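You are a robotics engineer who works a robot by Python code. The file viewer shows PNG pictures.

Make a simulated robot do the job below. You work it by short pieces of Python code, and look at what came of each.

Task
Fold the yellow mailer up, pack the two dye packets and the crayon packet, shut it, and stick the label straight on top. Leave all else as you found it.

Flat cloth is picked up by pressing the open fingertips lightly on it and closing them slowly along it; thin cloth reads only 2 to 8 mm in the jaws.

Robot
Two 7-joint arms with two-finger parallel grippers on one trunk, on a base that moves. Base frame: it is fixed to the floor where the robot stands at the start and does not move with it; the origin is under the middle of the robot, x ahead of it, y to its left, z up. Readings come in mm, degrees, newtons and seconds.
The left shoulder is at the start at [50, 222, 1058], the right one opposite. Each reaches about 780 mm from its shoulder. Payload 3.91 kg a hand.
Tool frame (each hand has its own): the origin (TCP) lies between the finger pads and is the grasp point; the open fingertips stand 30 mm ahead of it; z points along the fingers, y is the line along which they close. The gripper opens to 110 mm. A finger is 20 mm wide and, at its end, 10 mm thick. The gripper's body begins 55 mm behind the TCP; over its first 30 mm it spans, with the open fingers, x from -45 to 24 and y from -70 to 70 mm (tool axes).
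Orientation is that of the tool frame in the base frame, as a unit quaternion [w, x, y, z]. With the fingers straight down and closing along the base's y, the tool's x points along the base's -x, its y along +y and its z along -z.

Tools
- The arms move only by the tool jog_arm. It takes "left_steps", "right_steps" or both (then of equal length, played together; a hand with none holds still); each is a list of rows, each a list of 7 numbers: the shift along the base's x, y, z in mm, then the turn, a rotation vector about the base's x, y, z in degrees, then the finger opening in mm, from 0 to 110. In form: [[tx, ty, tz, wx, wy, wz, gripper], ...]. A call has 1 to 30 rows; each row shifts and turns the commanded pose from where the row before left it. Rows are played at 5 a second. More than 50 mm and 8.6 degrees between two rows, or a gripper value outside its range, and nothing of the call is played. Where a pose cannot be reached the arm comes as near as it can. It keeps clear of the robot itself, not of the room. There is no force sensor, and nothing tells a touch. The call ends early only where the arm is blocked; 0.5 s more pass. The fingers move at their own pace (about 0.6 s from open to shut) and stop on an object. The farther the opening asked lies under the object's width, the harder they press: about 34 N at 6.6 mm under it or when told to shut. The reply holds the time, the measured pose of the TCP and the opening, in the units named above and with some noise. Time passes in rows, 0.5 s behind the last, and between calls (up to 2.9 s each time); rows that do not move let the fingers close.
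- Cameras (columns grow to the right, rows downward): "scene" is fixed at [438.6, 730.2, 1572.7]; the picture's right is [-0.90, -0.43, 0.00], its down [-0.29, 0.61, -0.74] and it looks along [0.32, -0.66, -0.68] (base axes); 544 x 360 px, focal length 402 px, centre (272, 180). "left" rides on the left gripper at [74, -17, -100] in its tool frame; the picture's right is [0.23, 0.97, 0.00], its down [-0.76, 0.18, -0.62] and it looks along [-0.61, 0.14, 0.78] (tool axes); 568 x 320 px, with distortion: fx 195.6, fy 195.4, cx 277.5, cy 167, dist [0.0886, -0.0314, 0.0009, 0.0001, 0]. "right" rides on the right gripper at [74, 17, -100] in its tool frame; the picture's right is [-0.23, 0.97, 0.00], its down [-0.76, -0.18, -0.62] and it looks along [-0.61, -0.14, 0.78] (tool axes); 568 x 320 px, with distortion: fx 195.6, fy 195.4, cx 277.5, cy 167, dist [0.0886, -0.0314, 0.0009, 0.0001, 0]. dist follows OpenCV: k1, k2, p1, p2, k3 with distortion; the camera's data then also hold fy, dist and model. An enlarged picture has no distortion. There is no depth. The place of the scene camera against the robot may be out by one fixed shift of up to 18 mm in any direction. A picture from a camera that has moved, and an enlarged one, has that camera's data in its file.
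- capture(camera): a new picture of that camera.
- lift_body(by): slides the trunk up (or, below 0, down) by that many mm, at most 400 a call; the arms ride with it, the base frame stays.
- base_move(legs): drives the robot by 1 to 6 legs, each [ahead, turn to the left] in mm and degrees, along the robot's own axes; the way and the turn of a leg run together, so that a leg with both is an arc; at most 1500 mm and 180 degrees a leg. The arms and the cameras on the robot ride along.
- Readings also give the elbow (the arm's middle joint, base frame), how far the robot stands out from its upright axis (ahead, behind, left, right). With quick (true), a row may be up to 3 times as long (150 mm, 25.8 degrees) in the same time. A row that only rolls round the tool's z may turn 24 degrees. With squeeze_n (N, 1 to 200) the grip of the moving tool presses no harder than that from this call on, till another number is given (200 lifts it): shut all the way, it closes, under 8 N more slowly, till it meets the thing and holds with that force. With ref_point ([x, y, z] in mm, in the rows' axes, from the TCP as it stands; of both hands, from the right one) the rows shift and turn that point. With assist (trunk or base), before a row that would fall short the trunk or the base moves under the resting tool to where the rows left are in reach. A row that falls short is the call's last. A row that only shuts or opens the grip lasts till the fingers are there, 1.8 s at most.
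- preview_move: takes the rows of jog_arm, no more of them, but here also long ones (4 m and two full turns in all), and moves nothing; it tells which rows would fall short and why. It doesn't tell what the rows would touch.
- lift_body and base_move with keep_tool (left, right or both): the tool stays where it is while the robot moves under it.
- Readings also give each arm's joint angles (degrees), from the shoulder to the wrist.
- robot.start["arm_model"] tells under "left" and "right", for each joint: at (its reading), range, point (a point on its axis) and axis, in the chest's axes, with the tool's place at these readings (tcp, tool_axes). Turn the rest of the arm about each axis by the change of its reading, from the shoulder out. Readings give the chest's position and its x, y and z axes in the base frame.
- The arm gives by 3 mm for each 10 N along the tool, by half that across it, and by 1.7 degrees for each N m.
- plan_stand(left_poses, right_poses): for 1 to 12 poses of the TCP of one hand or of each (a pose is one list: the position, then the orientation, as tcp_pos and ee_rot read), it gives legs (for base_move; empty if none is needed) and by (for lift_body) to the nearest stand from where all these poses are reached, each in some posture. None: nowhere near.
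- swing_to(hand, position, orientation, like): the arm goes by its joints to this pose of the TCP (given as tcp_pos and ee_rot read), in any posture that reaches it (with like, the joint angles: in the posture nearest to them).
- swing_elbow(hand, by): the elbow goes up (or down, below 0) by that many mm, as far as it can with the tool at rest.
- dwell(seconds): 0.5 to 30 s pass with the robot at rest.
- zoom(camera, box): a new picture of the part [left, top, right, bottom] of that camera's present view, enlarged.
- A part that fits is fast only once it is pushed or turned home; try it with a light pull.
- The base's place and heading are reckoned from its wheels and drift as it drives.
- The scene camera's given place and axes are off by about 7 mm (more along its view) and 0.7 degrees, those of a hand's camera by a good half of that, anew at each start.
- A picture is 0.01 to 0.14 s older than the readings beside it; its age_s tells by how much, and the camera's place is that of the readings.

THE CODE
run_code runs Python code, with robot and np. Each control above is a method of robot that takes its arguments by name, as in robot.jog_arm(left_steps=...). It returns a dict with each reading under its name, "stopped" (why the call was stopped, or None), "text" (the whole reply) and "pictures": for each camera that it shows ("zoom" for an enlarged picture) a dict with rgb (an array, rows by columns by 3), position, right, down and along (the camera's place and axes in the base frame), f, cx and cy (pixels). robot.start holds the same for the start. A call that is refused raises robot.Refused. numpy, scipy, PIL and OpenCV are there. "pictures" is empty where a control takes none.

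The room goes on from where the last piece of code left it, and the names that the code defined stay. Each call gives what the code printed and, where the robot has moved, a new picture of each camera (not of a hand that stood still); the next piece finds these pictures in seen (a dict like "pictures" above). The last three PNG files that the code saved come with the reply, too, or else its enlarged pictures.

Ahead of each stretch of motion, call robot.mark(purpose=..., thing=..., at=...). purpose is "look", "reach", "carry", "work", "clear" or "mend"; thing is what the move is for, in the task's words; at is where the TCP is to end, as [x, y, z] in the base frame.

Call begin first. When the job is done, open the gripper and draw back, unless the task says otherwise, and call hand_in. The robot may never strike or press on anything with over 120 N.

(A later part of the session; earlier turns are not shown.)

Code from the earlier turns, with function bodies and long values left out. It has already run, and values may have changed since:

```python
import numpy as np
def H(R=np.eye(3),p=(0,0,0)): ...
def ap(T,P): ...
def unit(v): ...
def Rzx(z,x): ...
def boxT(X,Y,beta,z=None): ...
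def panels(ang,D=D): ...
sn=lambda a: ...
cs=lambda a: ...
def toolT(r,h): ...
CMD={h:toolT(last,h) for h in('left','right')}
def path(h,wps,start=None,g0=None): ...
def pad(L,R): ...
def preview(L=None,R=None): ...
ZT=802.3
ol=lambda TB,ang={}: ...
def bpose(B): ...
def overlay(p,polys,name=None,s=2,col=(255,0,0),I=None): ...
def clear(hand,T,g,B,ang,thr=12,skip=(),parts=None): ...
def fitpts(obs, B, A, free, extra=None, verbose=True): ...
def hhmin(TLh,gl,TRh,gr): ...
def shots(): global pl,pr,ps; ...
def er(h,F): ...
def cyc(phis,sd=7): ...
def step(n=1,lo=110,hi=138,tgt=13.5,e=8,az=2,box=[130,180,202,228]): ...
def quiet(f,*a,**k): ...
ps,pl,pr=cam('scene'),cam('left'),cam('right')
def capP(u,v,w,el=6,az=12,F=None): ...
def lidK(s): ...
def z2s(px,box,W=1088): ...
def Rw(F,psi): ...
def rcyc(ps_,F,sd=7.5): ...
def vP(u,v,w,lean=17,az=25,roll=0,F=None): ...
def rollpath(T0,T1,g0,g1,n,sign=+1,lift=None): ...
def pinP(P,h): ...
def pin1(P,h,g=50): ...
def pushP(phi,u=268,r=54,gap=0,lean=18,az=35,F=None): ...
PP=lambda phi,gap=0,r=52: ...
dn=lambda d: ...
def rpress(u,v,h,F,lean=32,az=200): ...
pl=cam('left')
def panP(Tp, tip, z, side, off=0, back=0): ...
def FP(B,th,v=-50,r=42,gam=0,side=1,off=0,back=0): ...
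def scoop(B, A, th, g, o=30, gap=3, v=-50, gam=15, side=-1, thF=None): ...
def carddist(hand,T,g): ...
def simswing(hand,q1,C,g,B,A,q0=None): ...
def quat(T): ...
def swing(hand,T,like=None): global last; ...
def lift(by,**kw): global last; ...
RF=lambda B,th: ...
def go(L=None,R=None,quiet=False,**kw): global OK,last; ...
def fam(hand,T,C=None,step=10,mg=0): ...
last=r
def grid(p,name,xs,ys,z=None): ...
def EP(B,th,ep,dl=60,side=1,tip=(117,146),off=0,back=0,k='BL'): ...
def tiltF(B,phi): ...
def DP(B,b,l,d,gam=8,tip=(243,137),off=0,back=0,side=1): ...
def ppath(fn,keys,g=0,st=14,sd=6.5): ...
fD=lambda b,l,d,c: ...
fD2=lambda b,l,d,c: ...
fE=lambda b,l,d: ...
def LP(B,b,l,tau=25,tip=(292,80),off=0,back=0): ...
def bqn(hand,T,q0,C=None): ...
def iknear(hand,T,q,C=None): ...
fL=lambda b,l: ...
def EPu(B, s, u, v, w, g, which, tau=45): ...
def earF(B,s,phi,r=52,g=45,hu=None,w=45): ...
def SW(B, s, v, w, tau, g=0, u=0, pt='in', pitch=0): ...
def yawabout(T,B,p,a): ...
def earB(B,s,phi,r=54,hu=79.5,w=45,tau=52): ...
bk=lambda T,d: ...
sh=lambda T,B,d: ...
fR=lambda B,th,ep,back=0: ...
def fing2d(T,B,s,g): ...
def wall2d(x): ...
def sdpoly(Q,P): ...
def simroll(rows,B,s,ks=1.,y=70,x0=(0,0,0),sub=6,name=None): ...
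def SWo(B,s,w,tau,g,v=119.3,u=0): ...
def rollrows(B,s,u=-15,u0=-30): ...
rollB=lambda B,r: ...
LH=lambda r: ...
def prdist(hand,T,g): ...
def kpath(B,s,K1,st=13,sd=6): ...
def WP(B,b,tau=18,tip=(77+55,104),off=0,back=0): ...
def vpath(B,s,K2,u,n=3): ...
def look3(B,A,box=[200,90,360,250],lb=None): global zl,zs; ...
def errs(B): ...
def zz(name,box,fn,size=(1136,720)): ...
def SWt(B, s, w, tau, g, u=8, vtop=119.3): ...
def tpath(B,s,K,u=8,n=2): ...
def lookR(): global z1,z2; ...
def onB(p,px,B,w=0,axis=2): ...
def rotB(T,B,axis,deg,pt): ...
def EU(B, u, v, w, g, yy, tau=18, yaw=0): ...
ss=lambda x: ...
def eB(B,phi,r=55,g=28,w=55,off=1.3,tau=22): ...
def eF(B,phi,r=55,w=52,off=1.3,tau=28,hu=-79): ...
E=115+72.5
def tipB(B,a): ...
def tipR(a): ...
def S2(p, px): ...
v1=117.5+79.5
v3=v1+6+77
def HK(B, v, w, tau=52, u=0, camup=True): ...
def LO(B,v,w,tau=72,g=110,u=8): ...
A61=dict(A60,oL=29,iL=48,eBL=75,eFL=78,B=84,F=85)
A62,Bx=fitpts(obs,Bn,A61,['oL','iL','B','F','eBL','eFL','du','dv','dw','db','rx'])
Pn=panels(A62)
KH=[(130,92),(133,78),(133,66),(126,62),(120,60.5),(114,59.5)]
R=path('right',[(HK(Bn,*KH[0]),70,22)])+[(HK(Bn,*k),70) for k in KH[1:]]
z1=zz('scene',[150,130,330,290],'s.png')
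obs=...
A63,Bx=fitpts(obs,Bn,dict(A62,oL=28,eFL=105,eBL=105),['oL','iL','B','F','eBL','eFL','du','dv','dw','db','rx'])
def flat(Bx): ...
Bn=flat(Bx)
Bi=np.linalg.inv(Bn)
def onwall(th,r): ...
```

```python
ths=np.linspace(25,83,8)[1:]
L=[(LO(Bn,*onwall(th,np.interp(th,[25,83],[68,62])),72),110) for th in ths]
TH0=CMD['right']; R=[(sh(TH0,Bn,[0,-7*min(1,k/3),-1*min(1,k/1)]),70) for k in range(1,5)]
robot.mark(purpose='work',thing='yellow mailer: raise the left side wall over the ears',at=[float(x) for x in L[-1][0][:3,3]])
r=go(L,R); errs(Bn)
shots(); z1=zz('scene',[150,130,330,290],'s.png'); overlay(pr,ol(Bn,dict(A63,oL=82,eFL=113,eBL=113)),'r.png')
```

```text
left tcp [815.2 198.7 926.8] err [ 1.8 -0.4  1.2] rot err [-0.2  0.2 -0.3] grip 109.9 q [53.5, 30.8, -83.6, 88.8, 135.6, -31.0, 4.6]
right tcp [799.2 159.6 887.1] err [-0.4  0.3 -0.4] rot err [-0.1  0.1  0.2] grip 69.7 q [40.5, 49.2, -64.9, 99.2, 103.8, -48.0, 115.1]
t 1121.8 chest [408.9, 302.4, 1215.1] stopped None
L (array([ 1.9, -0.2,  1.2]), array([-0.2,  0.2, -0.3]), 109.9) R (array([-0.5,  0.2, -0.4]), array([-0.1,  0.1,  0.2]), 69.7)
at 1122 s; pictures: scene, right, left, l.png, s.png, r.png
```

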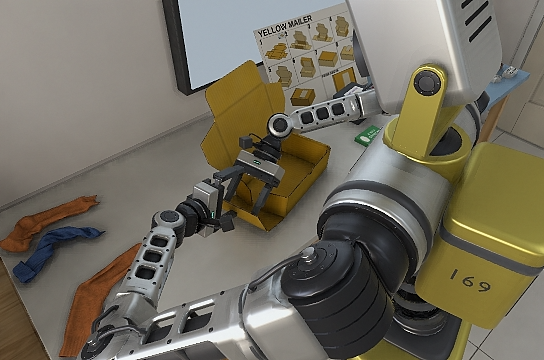

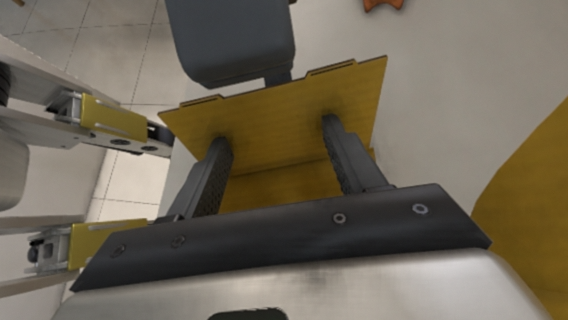

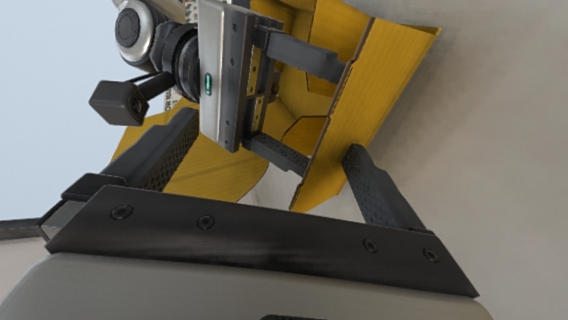

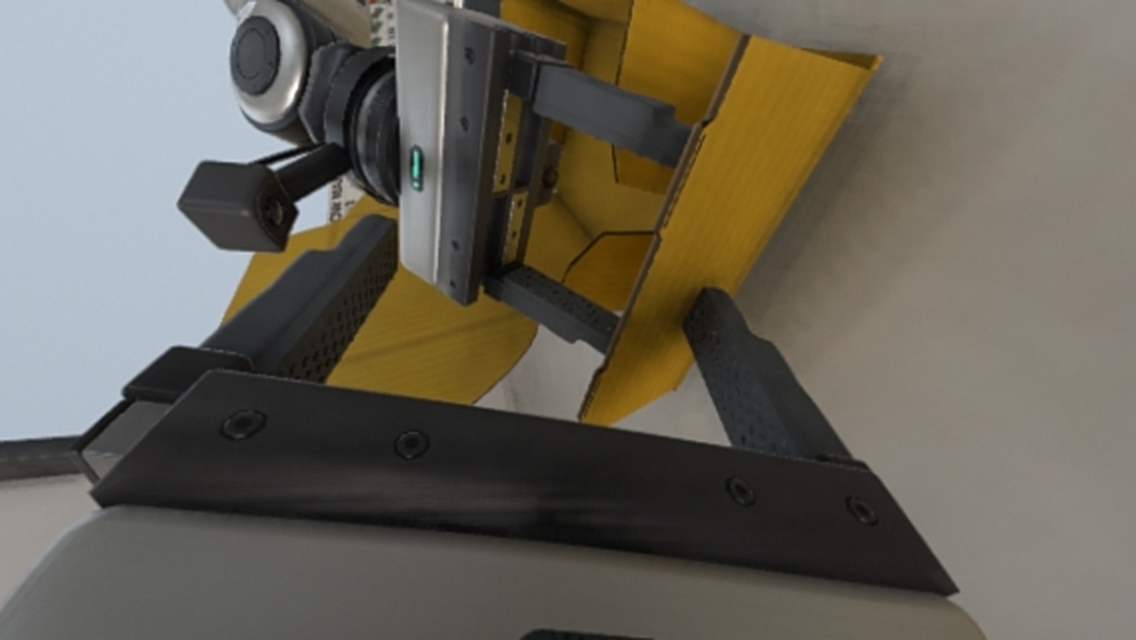

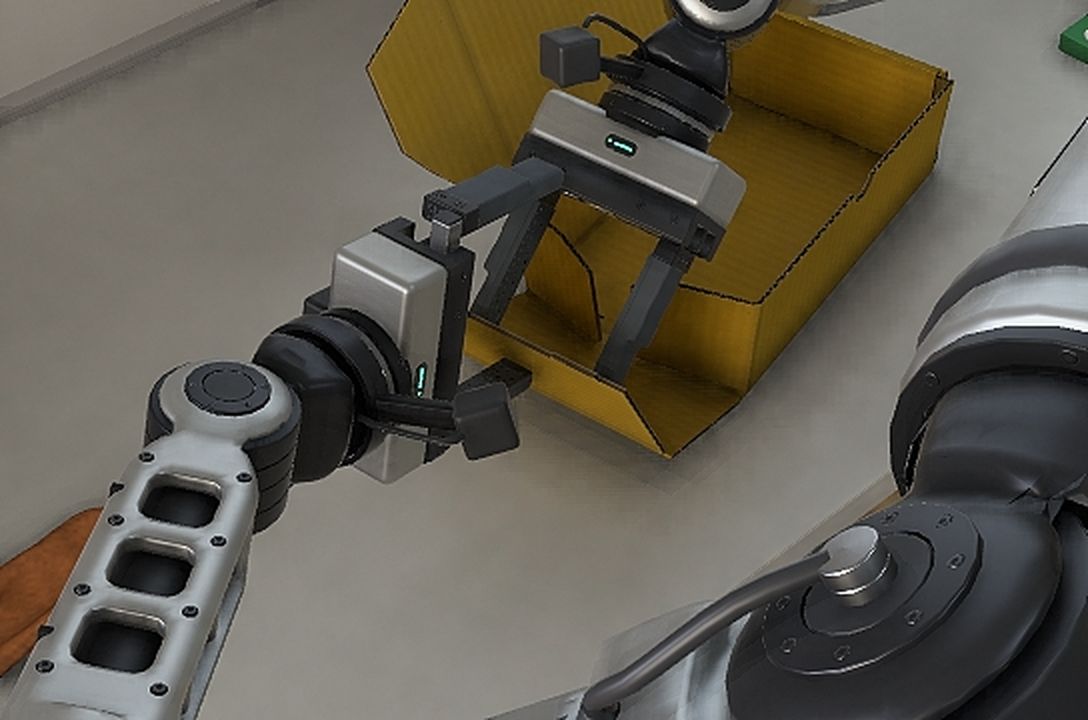

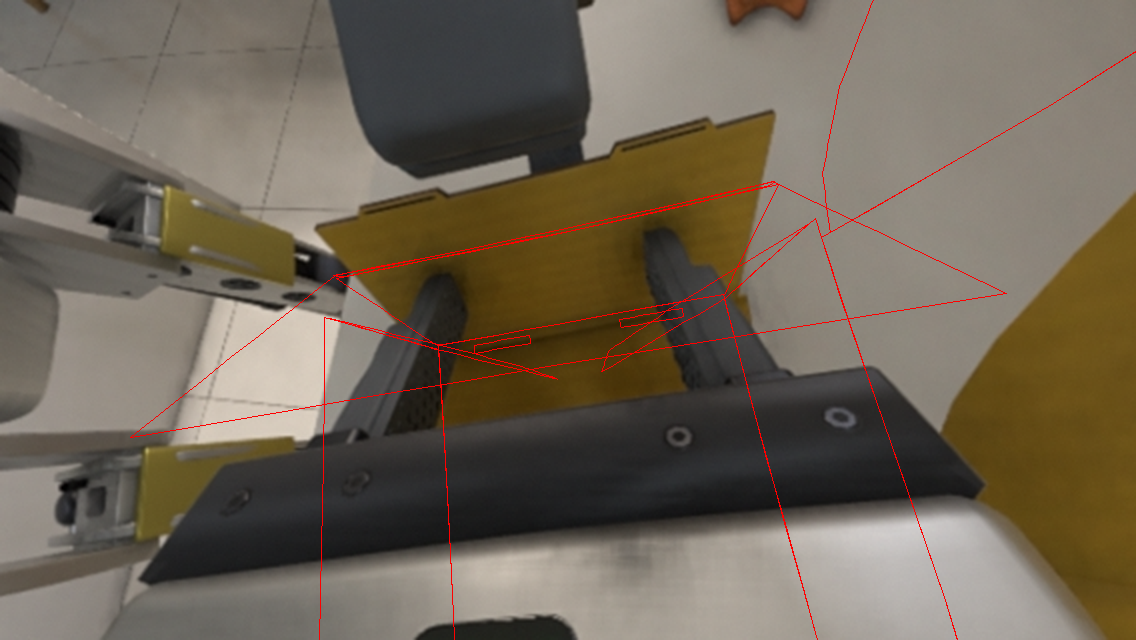

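```python
obs=[(z1,(669,459),'oL',(-77.5,v1)),(z1,(746,397),'base',(-77,117.5)),(z1,(526,292),'base',(77,117.5)),(z1,(760,304),'F',(-154.5,115)),(z1,(953,82),'F',(-154.5,-115)),(z1,(935,172),'base',(-77,-117.5)),
(z1,(594,277),'eBL',(137,E)),(z1,(600,340),'eBL',(82,E)),(z1,(625,390),'iL',(-71,v3)),
(pr,(316,226),'iL',(-71,v3)),(pr,(774,112),'iL',(71,v3)),(pr,(745,297),'oL',(77.5,v1)),(pl,(882,58),'oL',(-77.5,v1)),(pl,(745,36),'iL',(-71,v3)),(pl,(580,418),'iL',(71,v3)),(pl,(677,390),'oL',(77.5,v1)),(pl,(601,236),'eBL',(137,E)),(pl,(612,145),'eFL',(-137,E)),(pl,(537,325),'B',(155.5,115))]
A64,Bx=fitpts(obs,Bn@H(np.eye(3),[0,-75,0]),dict(A63,oL=22,eFL=73,eBL=73),['oL','iL','B','F','eBL','eFL','du','dv','dw','db','rx'])
print(np.round(bpose(Bx),1)); Bn=flat(Bx); Bi=np.linalg.inv(Bn); print(np.round(ap(Bi@Bx,(0,117.5,0)),1))
overlay(pl,ol(Bx,A64),'l.png'); overlay(ps,ol(Bx,A64),'s.png')
for P in fing2d(CMD['left'],Bn,1,110)[:2]: print(np.round(P[0]))
print(np.round(ap(Bi@CMD['right'],(0,0,30)),1),np.round(wall2d([A64['oL'],A64['iL']/2,A64['iL']/2])))
```

```text
{'oL': 17.1, 'iL': 53.5, 'B': 83.1, 'F': 84.0, 'eBL': 73.0, 'eFL': 83.8, 'du': 4.4, 'dv': -8.2, 'dw': -2.9, 'db': 0.7, 'rx': 0.2} res [ 1. -3. -2. -0.  1. -0.  0.  0.  2.  1.  0. -2. -5. -9.  2.  1.  1. -1.  1.  1.  1.  1. -1. -4.  0.  1.  3. -2. -7. 22. -1.  0.  2. -0. -2. 31.  9.
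 -8.]
[728.3 275.8  15.  800.7]
[ -0.  117.5  -2.5]
[209.  61.]
[175. 166.]
[ -1.7 203.4  66.4] [[118.   0.]
 [193.  23.]
 [198.  28.]
 [225. 104.]]
at 1122 s; pictures: l.png, s.png
```

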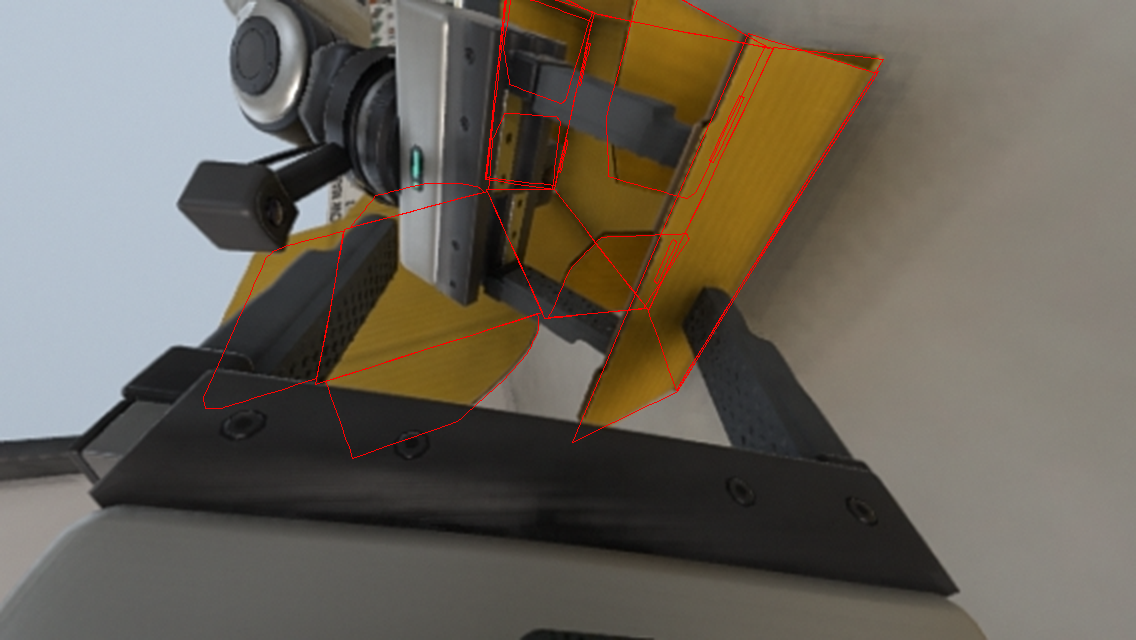

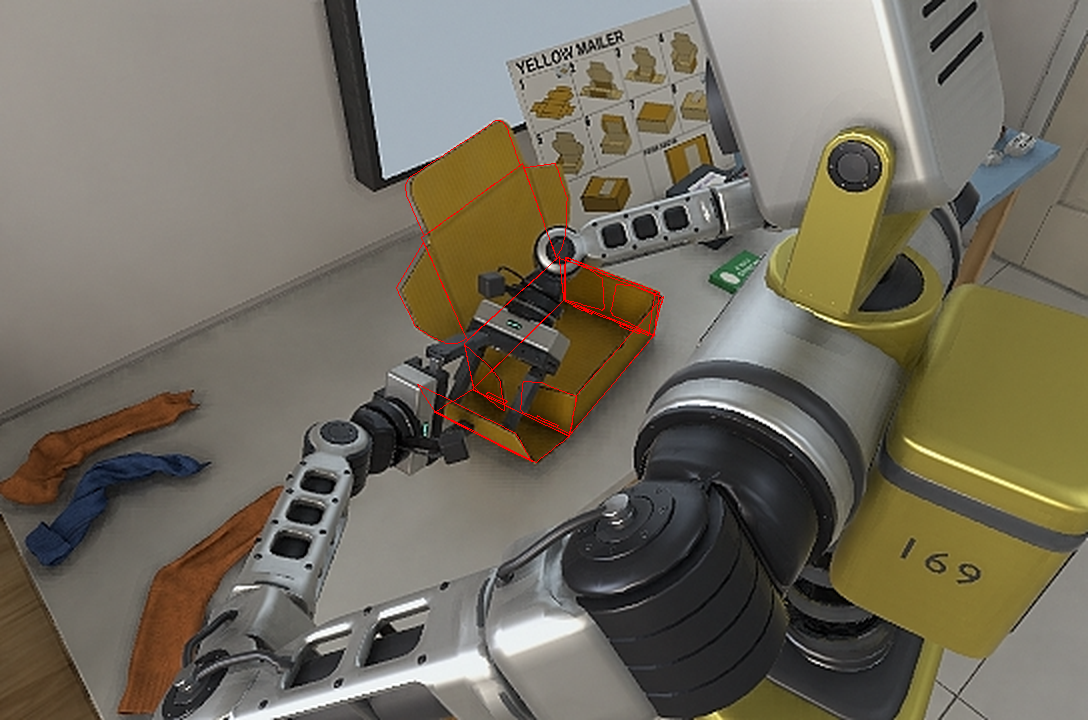

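```python
def HV(B,v,w,tau=3,u=0):
    z=np.array([0,sn(tau),-cs(tau)]); R=Rzx(z,np.array([0,cs(tau),sn(tau)]))
    return B@H(R,np.array([u,v,w],float)-30*z)
A64.update(eFL=74)
def onin(th,i=53,d=20):
    p=wall2d([th,i/2,i/2]); e=unit(p[3]-p[2]); return p[2]+e*d+1.3*np.array([e[1],-e[0]])
def LT(B,p,tau,g=0,u=4): return SW(B,1,p[0],p[1],tau,g,u,'mid')
TR0=CMD['right']
R=path('right',[(sh(bk(TR0,35),Bn,[0,0,14]),72,20),(HV(Bn,127,96),72,40,8.2)])
pL=onin(17)+np.array([14,2]); TLw=LT(Bn,pL,60)
L=path('left',[(sh(CMD['left'],Bn,[0,45,0]),110,25),(sh(TLw,Bn,[0,22,4]),0,25,6),(TLw,0,12)])
print(len(R),len(L))
L_,R_,n=pad(L,R)
for (Ta_,ga),(Tb_,gb) in zip(L_,R_):
    print(round(hhmin(Ta_,ga,Tb_,gb)),clear('left',Ta_,ga,Bn,A64,10),clear('right',Tb_,gb,Bn,A64,10),round(carddist('right',Tb_,gb)))
preview(L,R); print(bqn('right',HV(Bn,110,60),last['right_joint angles']))
```

```text
9 7
44 [] [] 307
74 [] [] 306
50 [] [] 306
57 [('f-', 'iL', 5)] [] 328
84 [] [] 342
80 [] [] 352
78 [('f-', 'iL', 7)] [] 359
84 [('f-', 'iL', 7)] [] 363
80 [('f-', 'iL', 7)] [] 368
preview 9 rows: every row is in reach
(23, [49, 42, -64, 106, 63, -92, 147])
at 1122 s; pictures: scene
```

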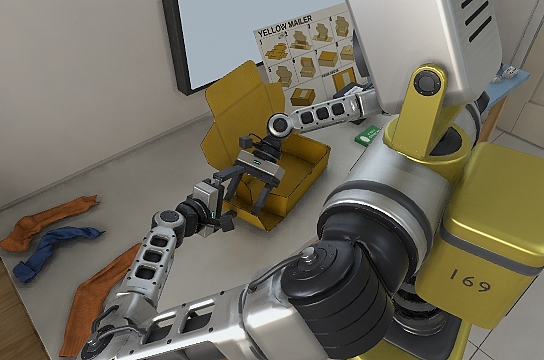

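```python
L=path('left',[(sh(CMD['left'],Bn,[0,55,0]),100,28),(sh(TLw,Bn,[0,34,6]),0,25,4),(TLw,0,18)])
L_,R_,n=pad(L,R); print([clear('left',Ta_,ga,Bn,A64,9) for Ta_,ga in L])
robot.mark(purpose='mend',thing='yellow mailer: the two left ears, to hold them in',at=[float(x) for x in R[-1][0][:3,3]])
r=go(L,R); errs(Bn)
shots(); z1=zz('scene',[170,110,350,270],'s.png'); overlay(pr,ol(Bn,A64),'r.png'); overlay(pl,ol(Bn,A64),'l.png')
```

```text
[[], [], [], [], [], [], [], [('f-', 'iL', 7)]]
left tcp [812.7 224.2 863.5] err [-1.5  0.  -1.8] rot err [-0.1 -0.1  0.1] grip 0.3 q [56.5, 31.4, -92.7, 86.7, 126.2, -27.8, 12.3]
right tcp [795.7 102.6 929.5] err [ 0.9 -2.6  0.9] rot err [-0.4  0.1 -0.1] grip 71.5 q [66.4, 43.0, -79.5, 108.3, 73.1, -87.3, 154.4]
t 1124.1 chest [410.0, 301.5, 1216.0] stopped None
L (array([-1.5, -0.2, -1.8]), array([-0.1, -0.1,  0.1]), 0.3) R (array([ 1.2, -2.5,  0.9]), array([-0.4,  0. , -0.1]), 71.5)
at 1124 s; pictures: scene, right, left, s.png, r.png, l.png
```

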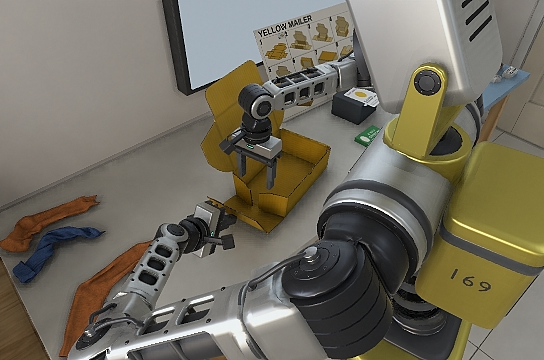

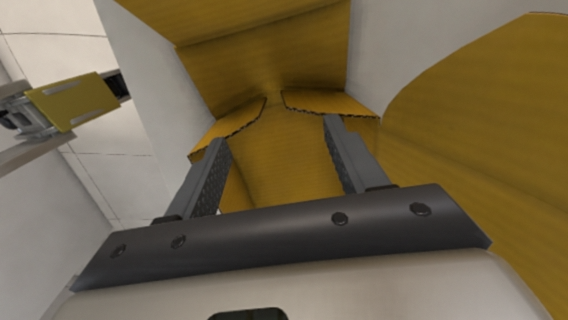

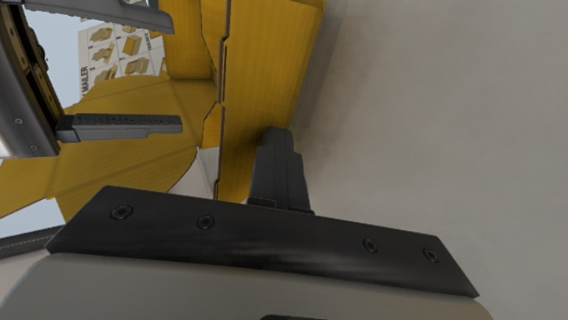

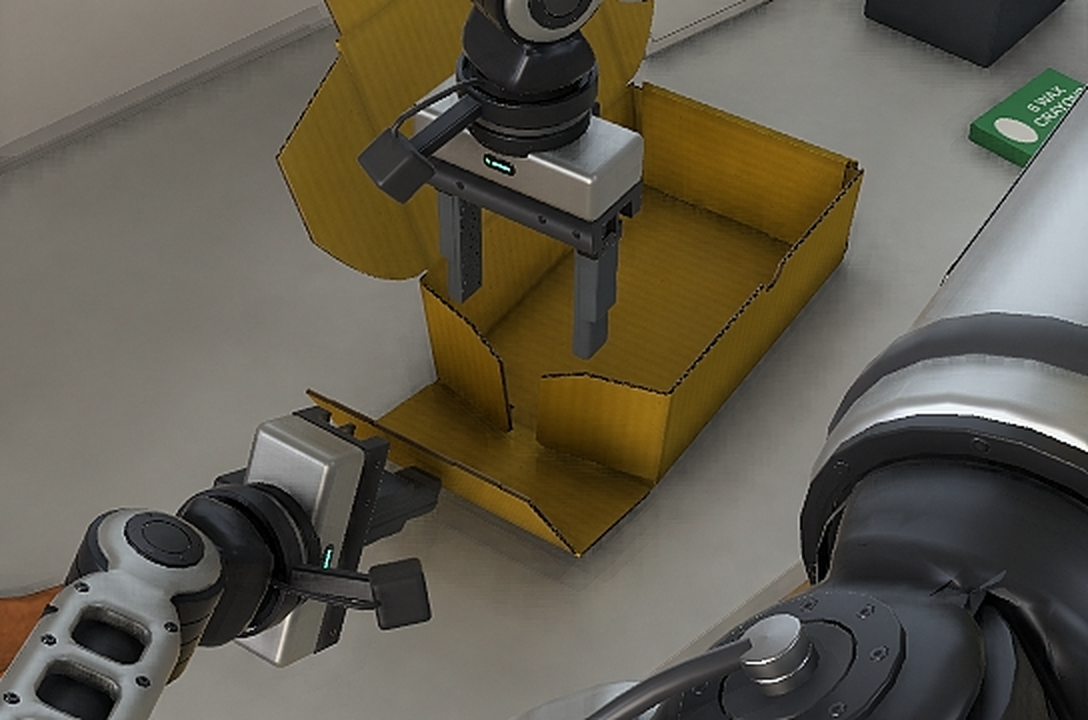

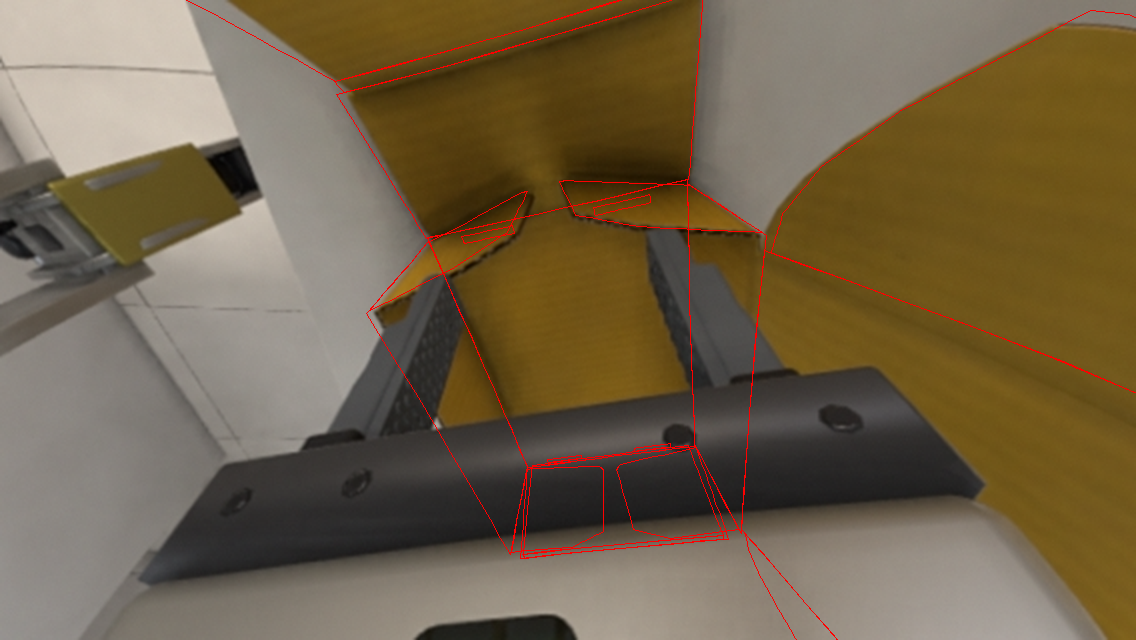

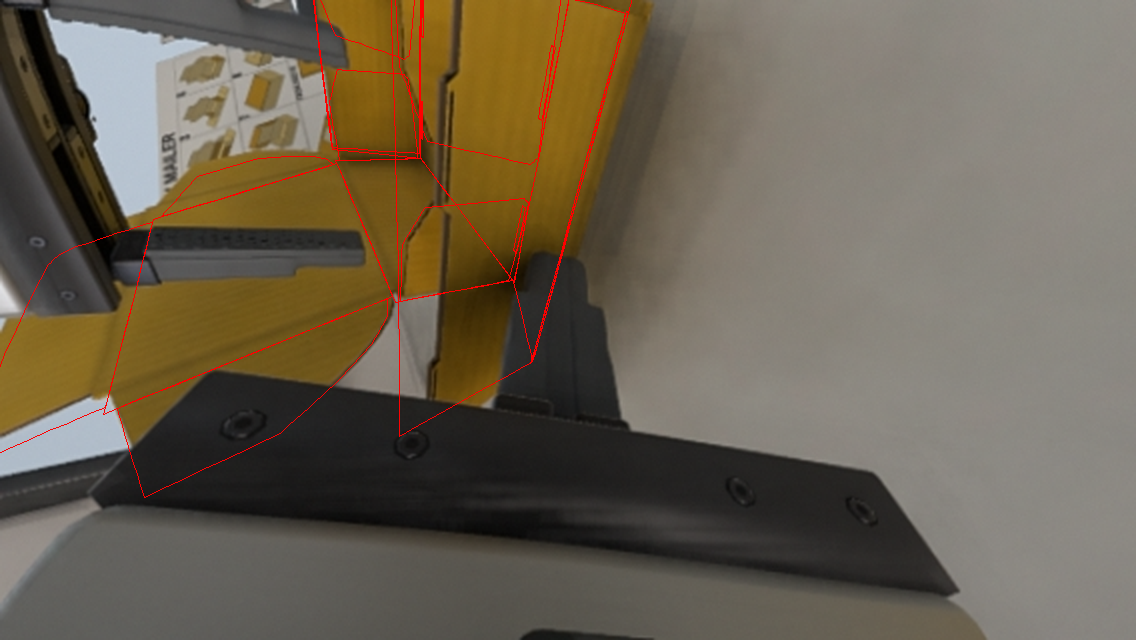

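```python
obs=[(z1,(579,557),'oL',(-77.5,v1)),(z1,(654,487),'base',(-77,117.5)),(z1,(438,381),'base',(77,117.5)),(z1,(670,394),'F',(-154.5,115)),(z1,(862,172),'F',(-154.5,-115)),(z1,(846,249),'base',(-77,-117.5)),(z1,(421,283),'B',(155.5,115)),
(z1,(542,377),'eFL',(-137,E)),(z1,(502,362),'eBL',(137,E)),(z1,(509,431),'eBL',(82,E)),(z1,(528,498),'iL',(-71,v3)),(z1,(307,391),'iL',(71,v3)),
(pr,(350,97),'oL',(-77.5,v1)),(pr,(429,237),'base',(-77,117.5)),(pr,(691,180),'base',(77,117.5)),(pr,(375,313),'F',(-154.5,115)),(pr,(762,234),'B',(155.5,115)),(pr,(516,237),'eFL',(-137,E)),(pr,(574,216),'eBL',(137,E)),(pl,(650,5),'oL',(-77.5,v1))]
A65,Bx=fitpts(obs,Bn,dict(A64,oL=8),['oL','iL','B','F','eBL','eFL','du','dv','db'])
Bn=flat(Bx); Bi=np.linalg.inv(Bn); Pn=panels(A65)
for k,m in(('eFL',-1),('eBL',1)): print(k,[np.round(ap(Pn[k][0],(m*(77+75.5-3.5*r_/48.5),115+r_,0)),1) for r_ in (40,48)])
KH=[(127,83),(126,73),(121,72),(115,71.5),(108,71),(107,66),(107,61)]
R=[(HV(Bn,*k),72) for k in KH]
robot.mark(purpose='work',thing='yellow mailer: hold both left ears in and down',at=[float(x) for x in R[-1][0][:3,3]])
r=go(None,R); errs(Bn)
shots(); z1=zz('scene',[170,110,350,270],'s.png'); overlay(pr,ol(Bn,dict(A65,B=90,F=90,eFL=102,eBL=102)),'r.png'); overlay(pl,ol(Bn,dict(A65,B=90,F=90,eFL=102,eBL=102)),'l.png')
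```

```text
{'oL': 11.6, 'iL': 54.4, 'B': 84.5, 'F': 84.6, 'eBL': 72.3, 'eFL': 75.1, 'du': 1.5, 'dv': -0.5, 'db': 0.4} res [ 0. -3. -0. -5. -2. -2. -1. -5. -0. -5. -3.  5. -0. -7.  0. -4. -2. -4.  2. -1.  0.  1. -0. -1. -6. -6. -0.  2. -2. -1. -1.  1. -2.  2. -2. -1. -1.
 -1.  1.  0.]
eFL [array([-45.4, 125.3,  75.9]), array([-37.6, 127.3,  76.1])]
eBL [array([ 46. , 127.2,  75.9]), array([ 38.4, 129.6,  76.1])]
left tcp [814.4 224.2 864.3] err [ 0.2  0.  -1. ] rot err [-0.3  0.   0. ] grip 0.3 q [56.5, 31.4, -92.7, 86.7, 126.3, -27.8, 12.2]
right tcp [796.3  83.8 902.5] err [ 3.3 -0.9  8.9] rot err [0.2 0.4 0.1] grip 71.0 q [63.2, 45.1, -80.0, 105.8, 71.4, -83.7, 149.7]
t 1125.7 chest [408.6, 303.9, 1215.1] stopped None
L (array([ 0.2,  0. , -1. ]), array([-0.3,  0. ,  0. ]), 0.3) R (array([ 3.4, -0.5,  8.9]), array([0.1, 0.4, 0.1]), 71.0)
at 1126 s; pictures: scene, right, s.png, r.png, l.png
```

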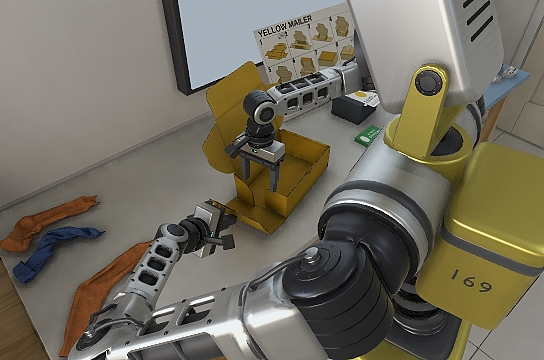

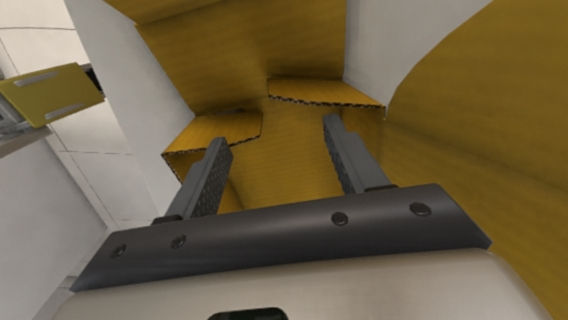

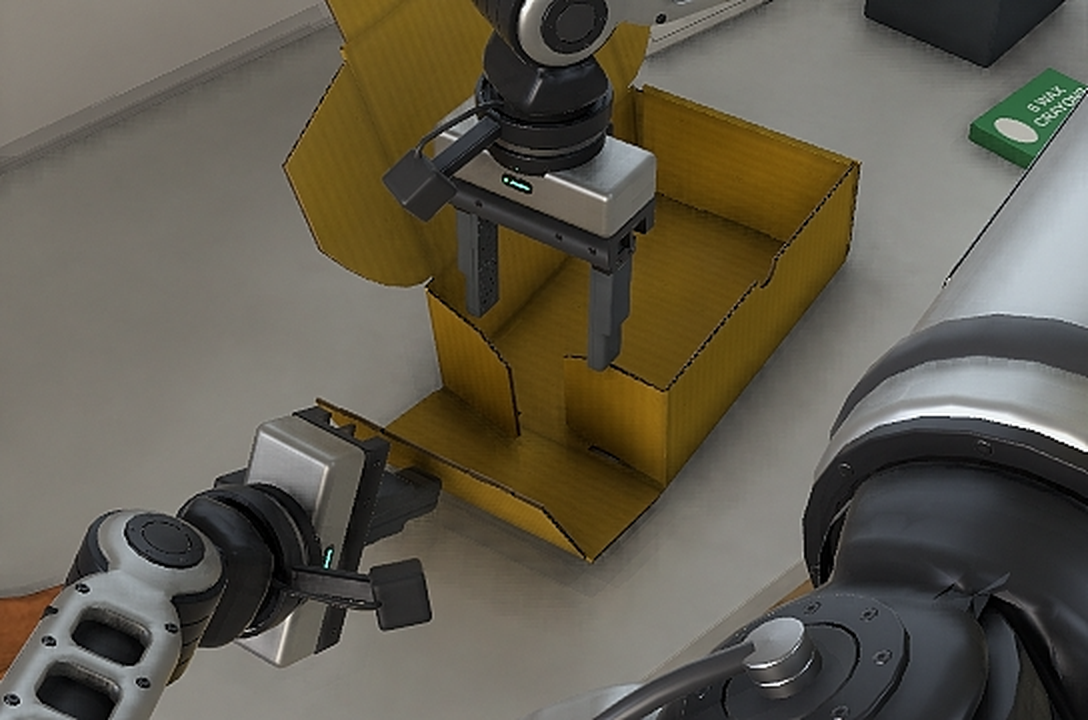

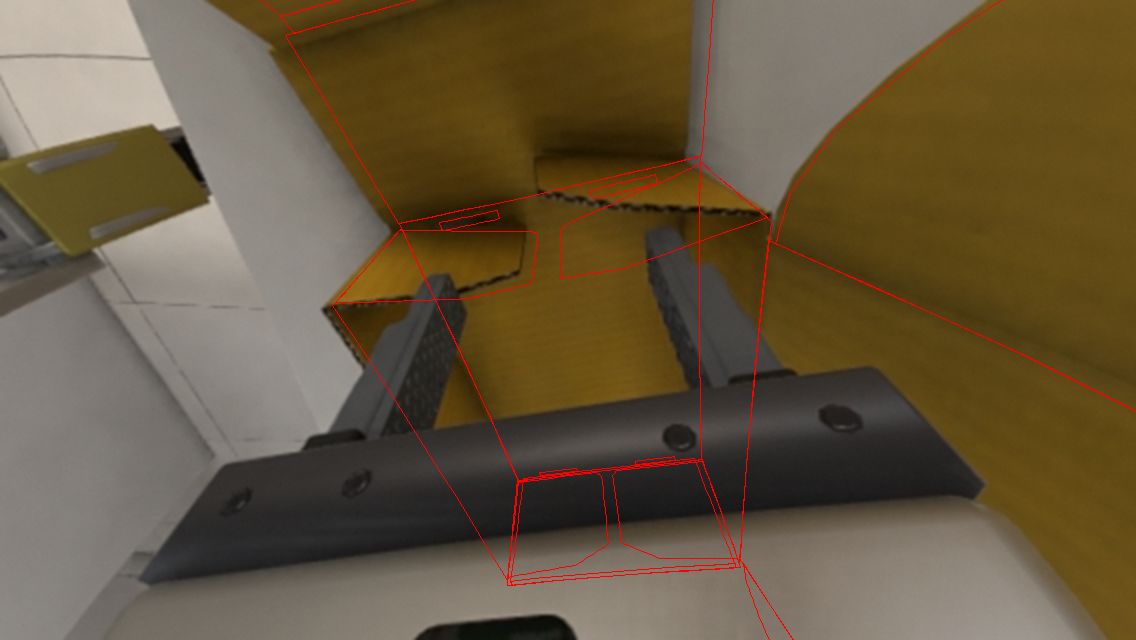

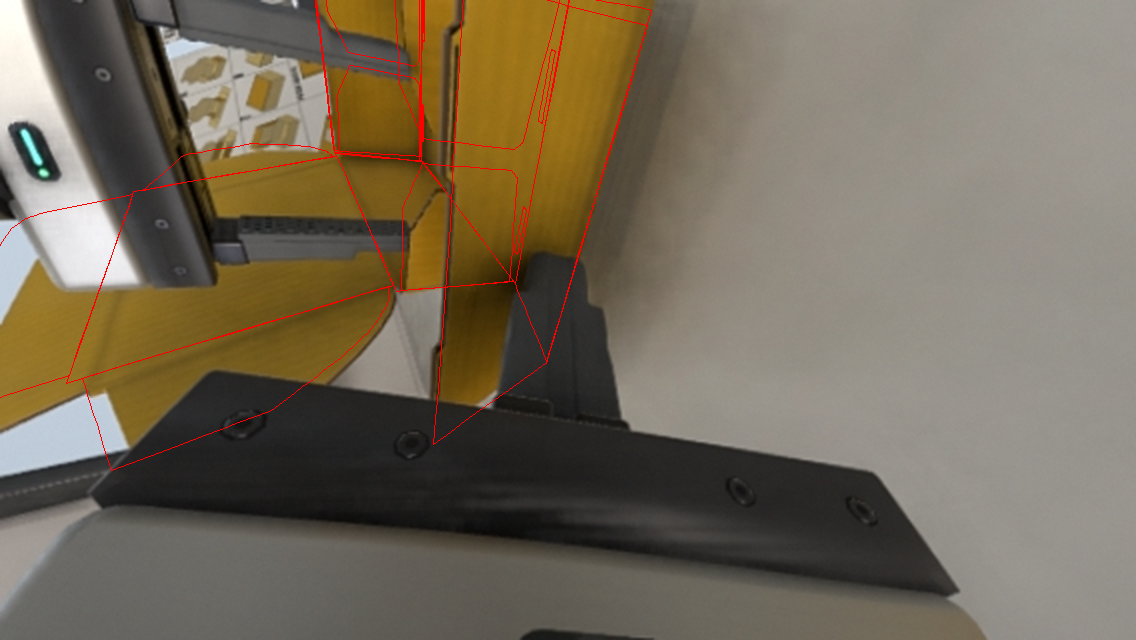

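```python
obs=[(z1,(591,564),'oL',(-77.5,v1)),(z1,(662,491),'base',(-77,117.5)),(z1,(443,385),'base',(77,117.5)),(z1,(667,391),'F',(-154.5,115)),(z1,(859,164),'F',(-154.5,-115)),(z1,(848,250),'base',(-77,-117.5)),(z1,(427,290),'B',(155.5,115)),
(z1,(566,357),'eFL',(-137,E)),(z1,(510,370),'eBL',(137,E)),(z1,(518,436),'eBL',(82,E)),(z1,(541,507),'iL',(-71,v3)),(z1,(317,401),'iL',(71,v3)),
(pr,(271,52),'oL',(-77.5,v1)),(pr,(391,229),'base',(-77,117.5)),(pr,(687,157),'base',(77,117.5)),(pr,(325,310),'F',(-154.5,115)),(pr,(770,215),'B',(155.5,115)),(pr,(521,272),'eFL',(-137,E)),(pr,(538,191),'eBL',(137,E))]
A66,Bx=fitpts(obs,Bn,dict(A65,eFL=97),['oL','iL','B','F','eBL','eFL','du','dv','db'])
Bn=flat(Bx); Bi=np.linalg.inv(Bn); Pn=panels(A66)
for k,m in(('eFL',-1),('eBL',1)): print(k,[np.round(ap(Pn[k][0],(m*(77+75.5-3.5*r_/48.5),115+r_,0)),1) for r_ in (30,40,48)])
Ta_=toolT(last,'right'); tips=lambda T,g=71:[np.round(ap(Bi@T,(0,k*(g/2+5),30)),1) for k in(1,-1)]
print(tips(Ta_),tips(CMD['right']))
TV0=CMD['right']; Pv=min(tips(TV0),key=lambda p:p[0]); off=Ta_[:3,3]-TV0[:3,3]
def PV(roll,yaw): return rotB(rotB(TV0,Bn,[0,-1,0],roll,Pv),Bn,[0,0,1],yaw,Pv)
KV=[(6,4),(7,12),(7,20),(4,27),(-1,29),(-6,28),(-6,20),(-6,12),(-5,4),(-5,0)]
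for k in KV:
    T=PV(*k); T2=T.copy(); T2[:3,3]+=off; print(k,max(tips(T2),key=lambda p:p[0]),clear('right',T2,71,Bn,A66,10,skip=('eFL',)),round(hhmin(CMD['left'],0,T2,71)))
```

```text
{'oL': 10.3, 'iL': 55.5, 'B': 85.2, 'F': 90.5, 'eBL': 72.0, 'eFL': 96.5, 'du': -4.1, 'dv': 0.2, 'db': 1.0} res [ 1. -3.  2. -6. -0. -1.  0. -5. -5. -2. -1.  4.  2. -8.  0. -5. -0. -5.  2.  0.  1.  1. -0. -0.  1. -8. -2. -1. -0. -1. -0. -1. -2.  0. -3. -1.  1.
 -1.]
eFL [array([-46.6, 111.6,  73.1]), array([-36.6, 110.5,  72.3]), array([-28.7, 109.6,  71.6])]
eBL [array([ 54.7, 124.3,  75.5]), array([ 45.2, 127.4,  75.5]), array([ 37.5, 129.8,  75.6])]
[array([ 49.7, 105.6,  69.6]), array([-31.3, 106.9,  70.2])] [array([ 46.5, 106. ,  61. ]), array([-34.5, 107.4,  61. ])]
(6, 4) [ 49.4 111.1  78.4] [('f+', 'eBL', 5)] 77
(7, 12) [ 47.8 122.2  79.8] [('f+', 'eBL', 4)] 73
(7, 20) [ 44.9 133.   79.8] [('f+', 'eBL', 4)] 70
(4, 27) [ 41.5 142.3  75.6] [('f+', 'eBL', 2)] 64
(-1, 29) [ 40.4 144.9  68.5] [('f+', 'eBL', 4)] 55
(-6, 28) [ 40.7 143.4  61.5] [('f+', 'eBL', 4), ('body', 'dL', 9)] 46
(-6, 20) [ 45.1 133.1  61.5] [('f+', 'eBL', 0), ('body', 'lid', 10)] 51
(-6, 12) [ 48.  122.2  61.5] [('f+', 'eBL', 0)] 57
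(-5, 4) [ 49.5 111.1  62.9] [('f+', 'eBL', 3)] 67
(-5, 0) [ 49.6 105.4  62.9] [('f+', 'eBL', 8)] 71
at 1126 s; pictures: none, as the robot has not moved
```

```python
KV=[(7,3),(8,11),(8,19),(7,27),(2,31),(-4,30),(-6,23),(-6,15),(-6,9),(-5.5,4)]
R=[(PV(*k),72) for k in KV]; preview(None,R)
r=go(None,R); errs(Bn)
shots(); z1=zz('scene',[170,110,350,270],'s.png'); overlay(pr,ol(Bn,dict(A66,eBL=112)),'r.png')
```

```text
preview 10 rows: every row is in reach
left tcp [814.7 224.1 864.2] err [ 0.5 -0.1 -1.1] rot err [-0.3  0.   0. ] grip 0.3 q [56.5, 31.4, -92.7, 86.7, 126.3, -27.8, 12.3]
right tcp [798.8  87.1 898.5] err [ 2.8 -0.3  8.9] rot err [-0.   0.8  0.1] grip 71.1 q [65.9, 42.0, -82.6, 99.7, 77.7, -85.8, 143.0]
t 1128.1 chest [409.1, 303.8, 1214.8] stopped None
L (array([ 0.5, -0. , -1.1]), array([-0.3,  0. ,  0. ]), 0.3) R (array([ 2.8, -0. ,  8.9]), array([-0.1,  0.8,  0.1]), 71.1)
at 1128 s; pictures: scene, right, l.png, s.png, r.png
```

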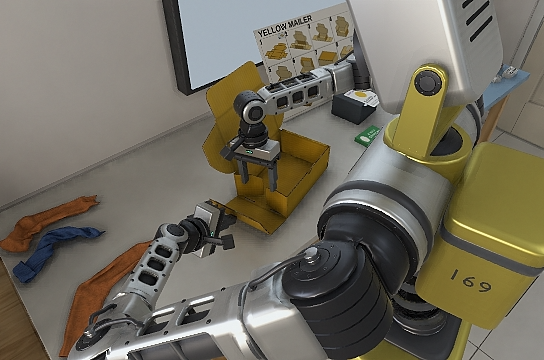

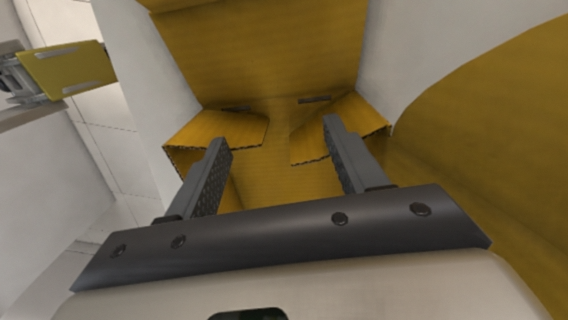

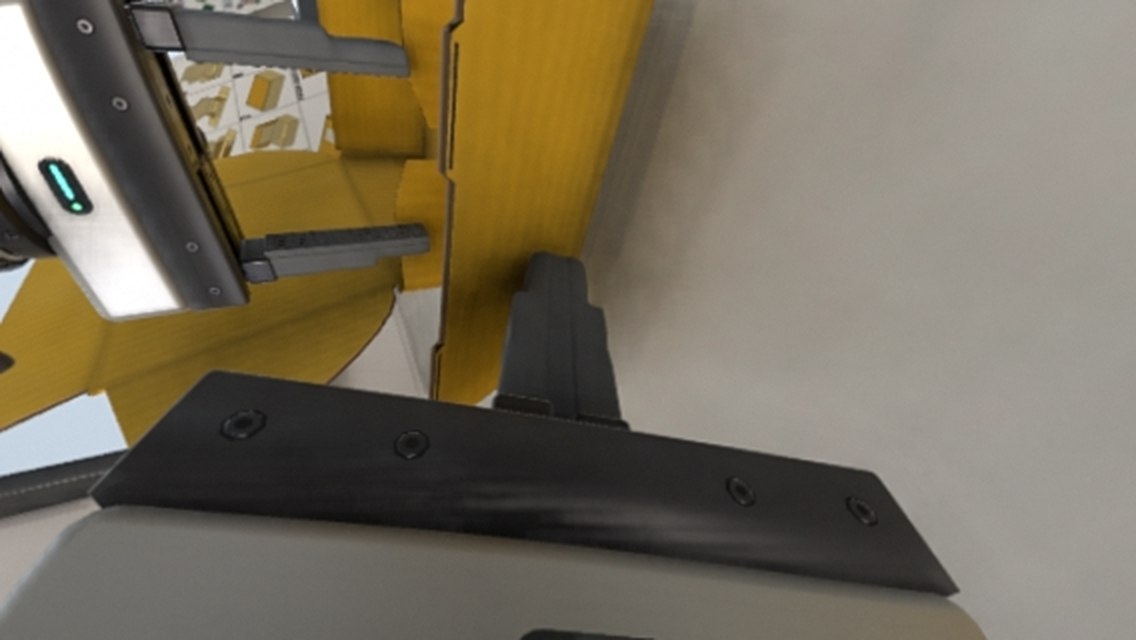

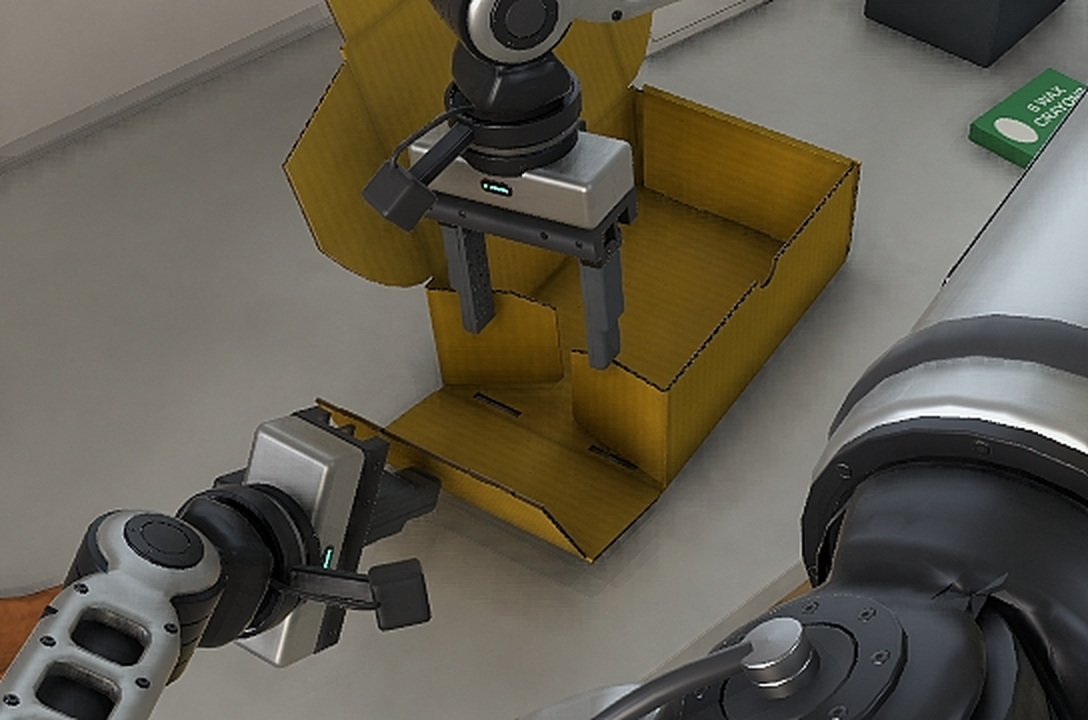

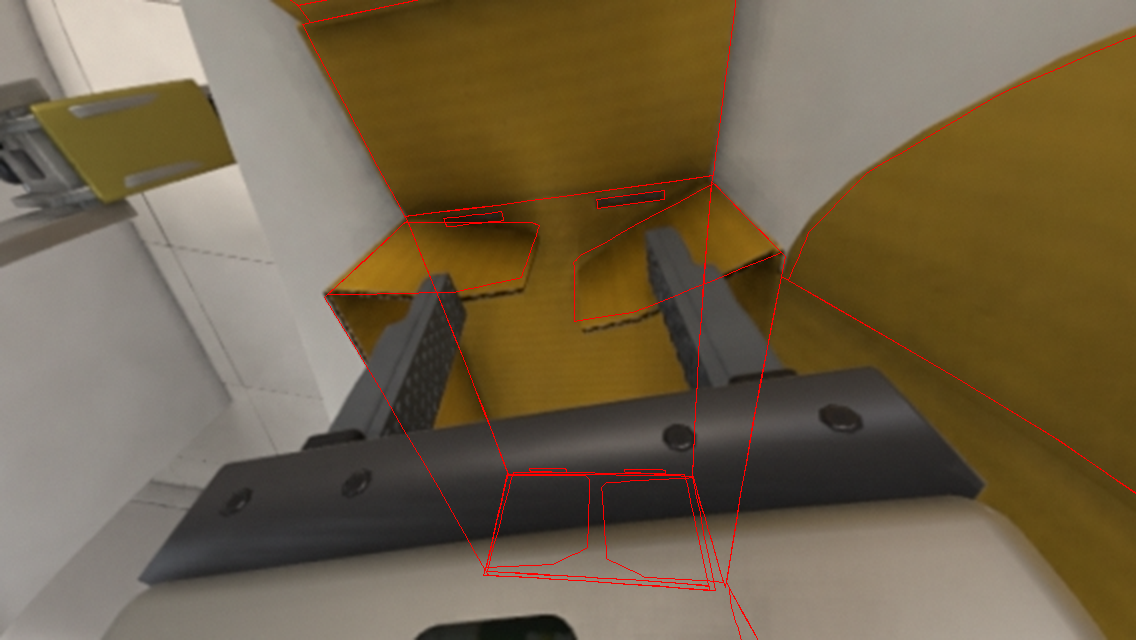

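```python
def Lw(th,i,tau,d=20): p=onin(th,i,d); return SW(Bn,1,p[0],p[1],tau,0,4)
KW=[(10,55,58),(19,55,60),(28,55,62),(37,55,65),(46,55,68),(54,55,72),(61,50,75),(67,42,77),(72,36,78)]
L=[(Lw(*k),0) for k in KW]
print([round(hhmin(T,0,CMD['right'],72)) for T,g in L]); print([c for T,g in L for c in clear('left',T,0,Bn,A66,14) if c[1] in('table','dL','lid')]); print(np.round(ap(Bi@CMD['left'],(0,0,30))),np.round(ap(Bi@L[0][0],(0,0,30)))); preview(L)
robot.mark(purpose='work',thing='yellow mailer: raise the left side wall over the ears',at=[float(x) for x in L[-1][0][:3,3]])
r=go(L); errs(Bn)
shots(); z1=zz('scene',[170,110,350,270],'s.png'); overlay(pr,ol(Bn,dict(A66,eBL=115,eFL=100,oL=72,iL=36)),'r.png')
```

```text
[66, 56, 45, 36, 27, 21, 16, 11, 7]
[('body', 'table', 14)]
[ 12. 220.  48.] [  4. 215.  27.]
preview 9 rows: every row is in reach
left tcp [798.3 153.  904.7] err [0.8 5.  4.6] rot err [-0.1  0.1 -0.1] grip 0.3 q [43.2, 22.1, -76.7, 82.5, 133.9, -29.2, -1.9]
right tcp [799.2  86.4 898.7] err [ 3.2 -1.   9.1] rot err [ 0.2  0.4 -0.4] grip 71.3 q [65.7, 42.5, -82.4, 100.0, 77.6, -85.3, 143.4]
t 1130.2 chest [408.1, 303.5, 1215.4] stopped None
L (array([0.2, 5.1, 4.6]), array([-0.1,  0.1, -0.1]), 0.3) R (array([ 3.3, -0.7,  9.1]), array([ 0.2,  0.4, -0.4]), 71.3)
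at 1130 s; pictures: scene, left, l.png, s.png, r.png
```

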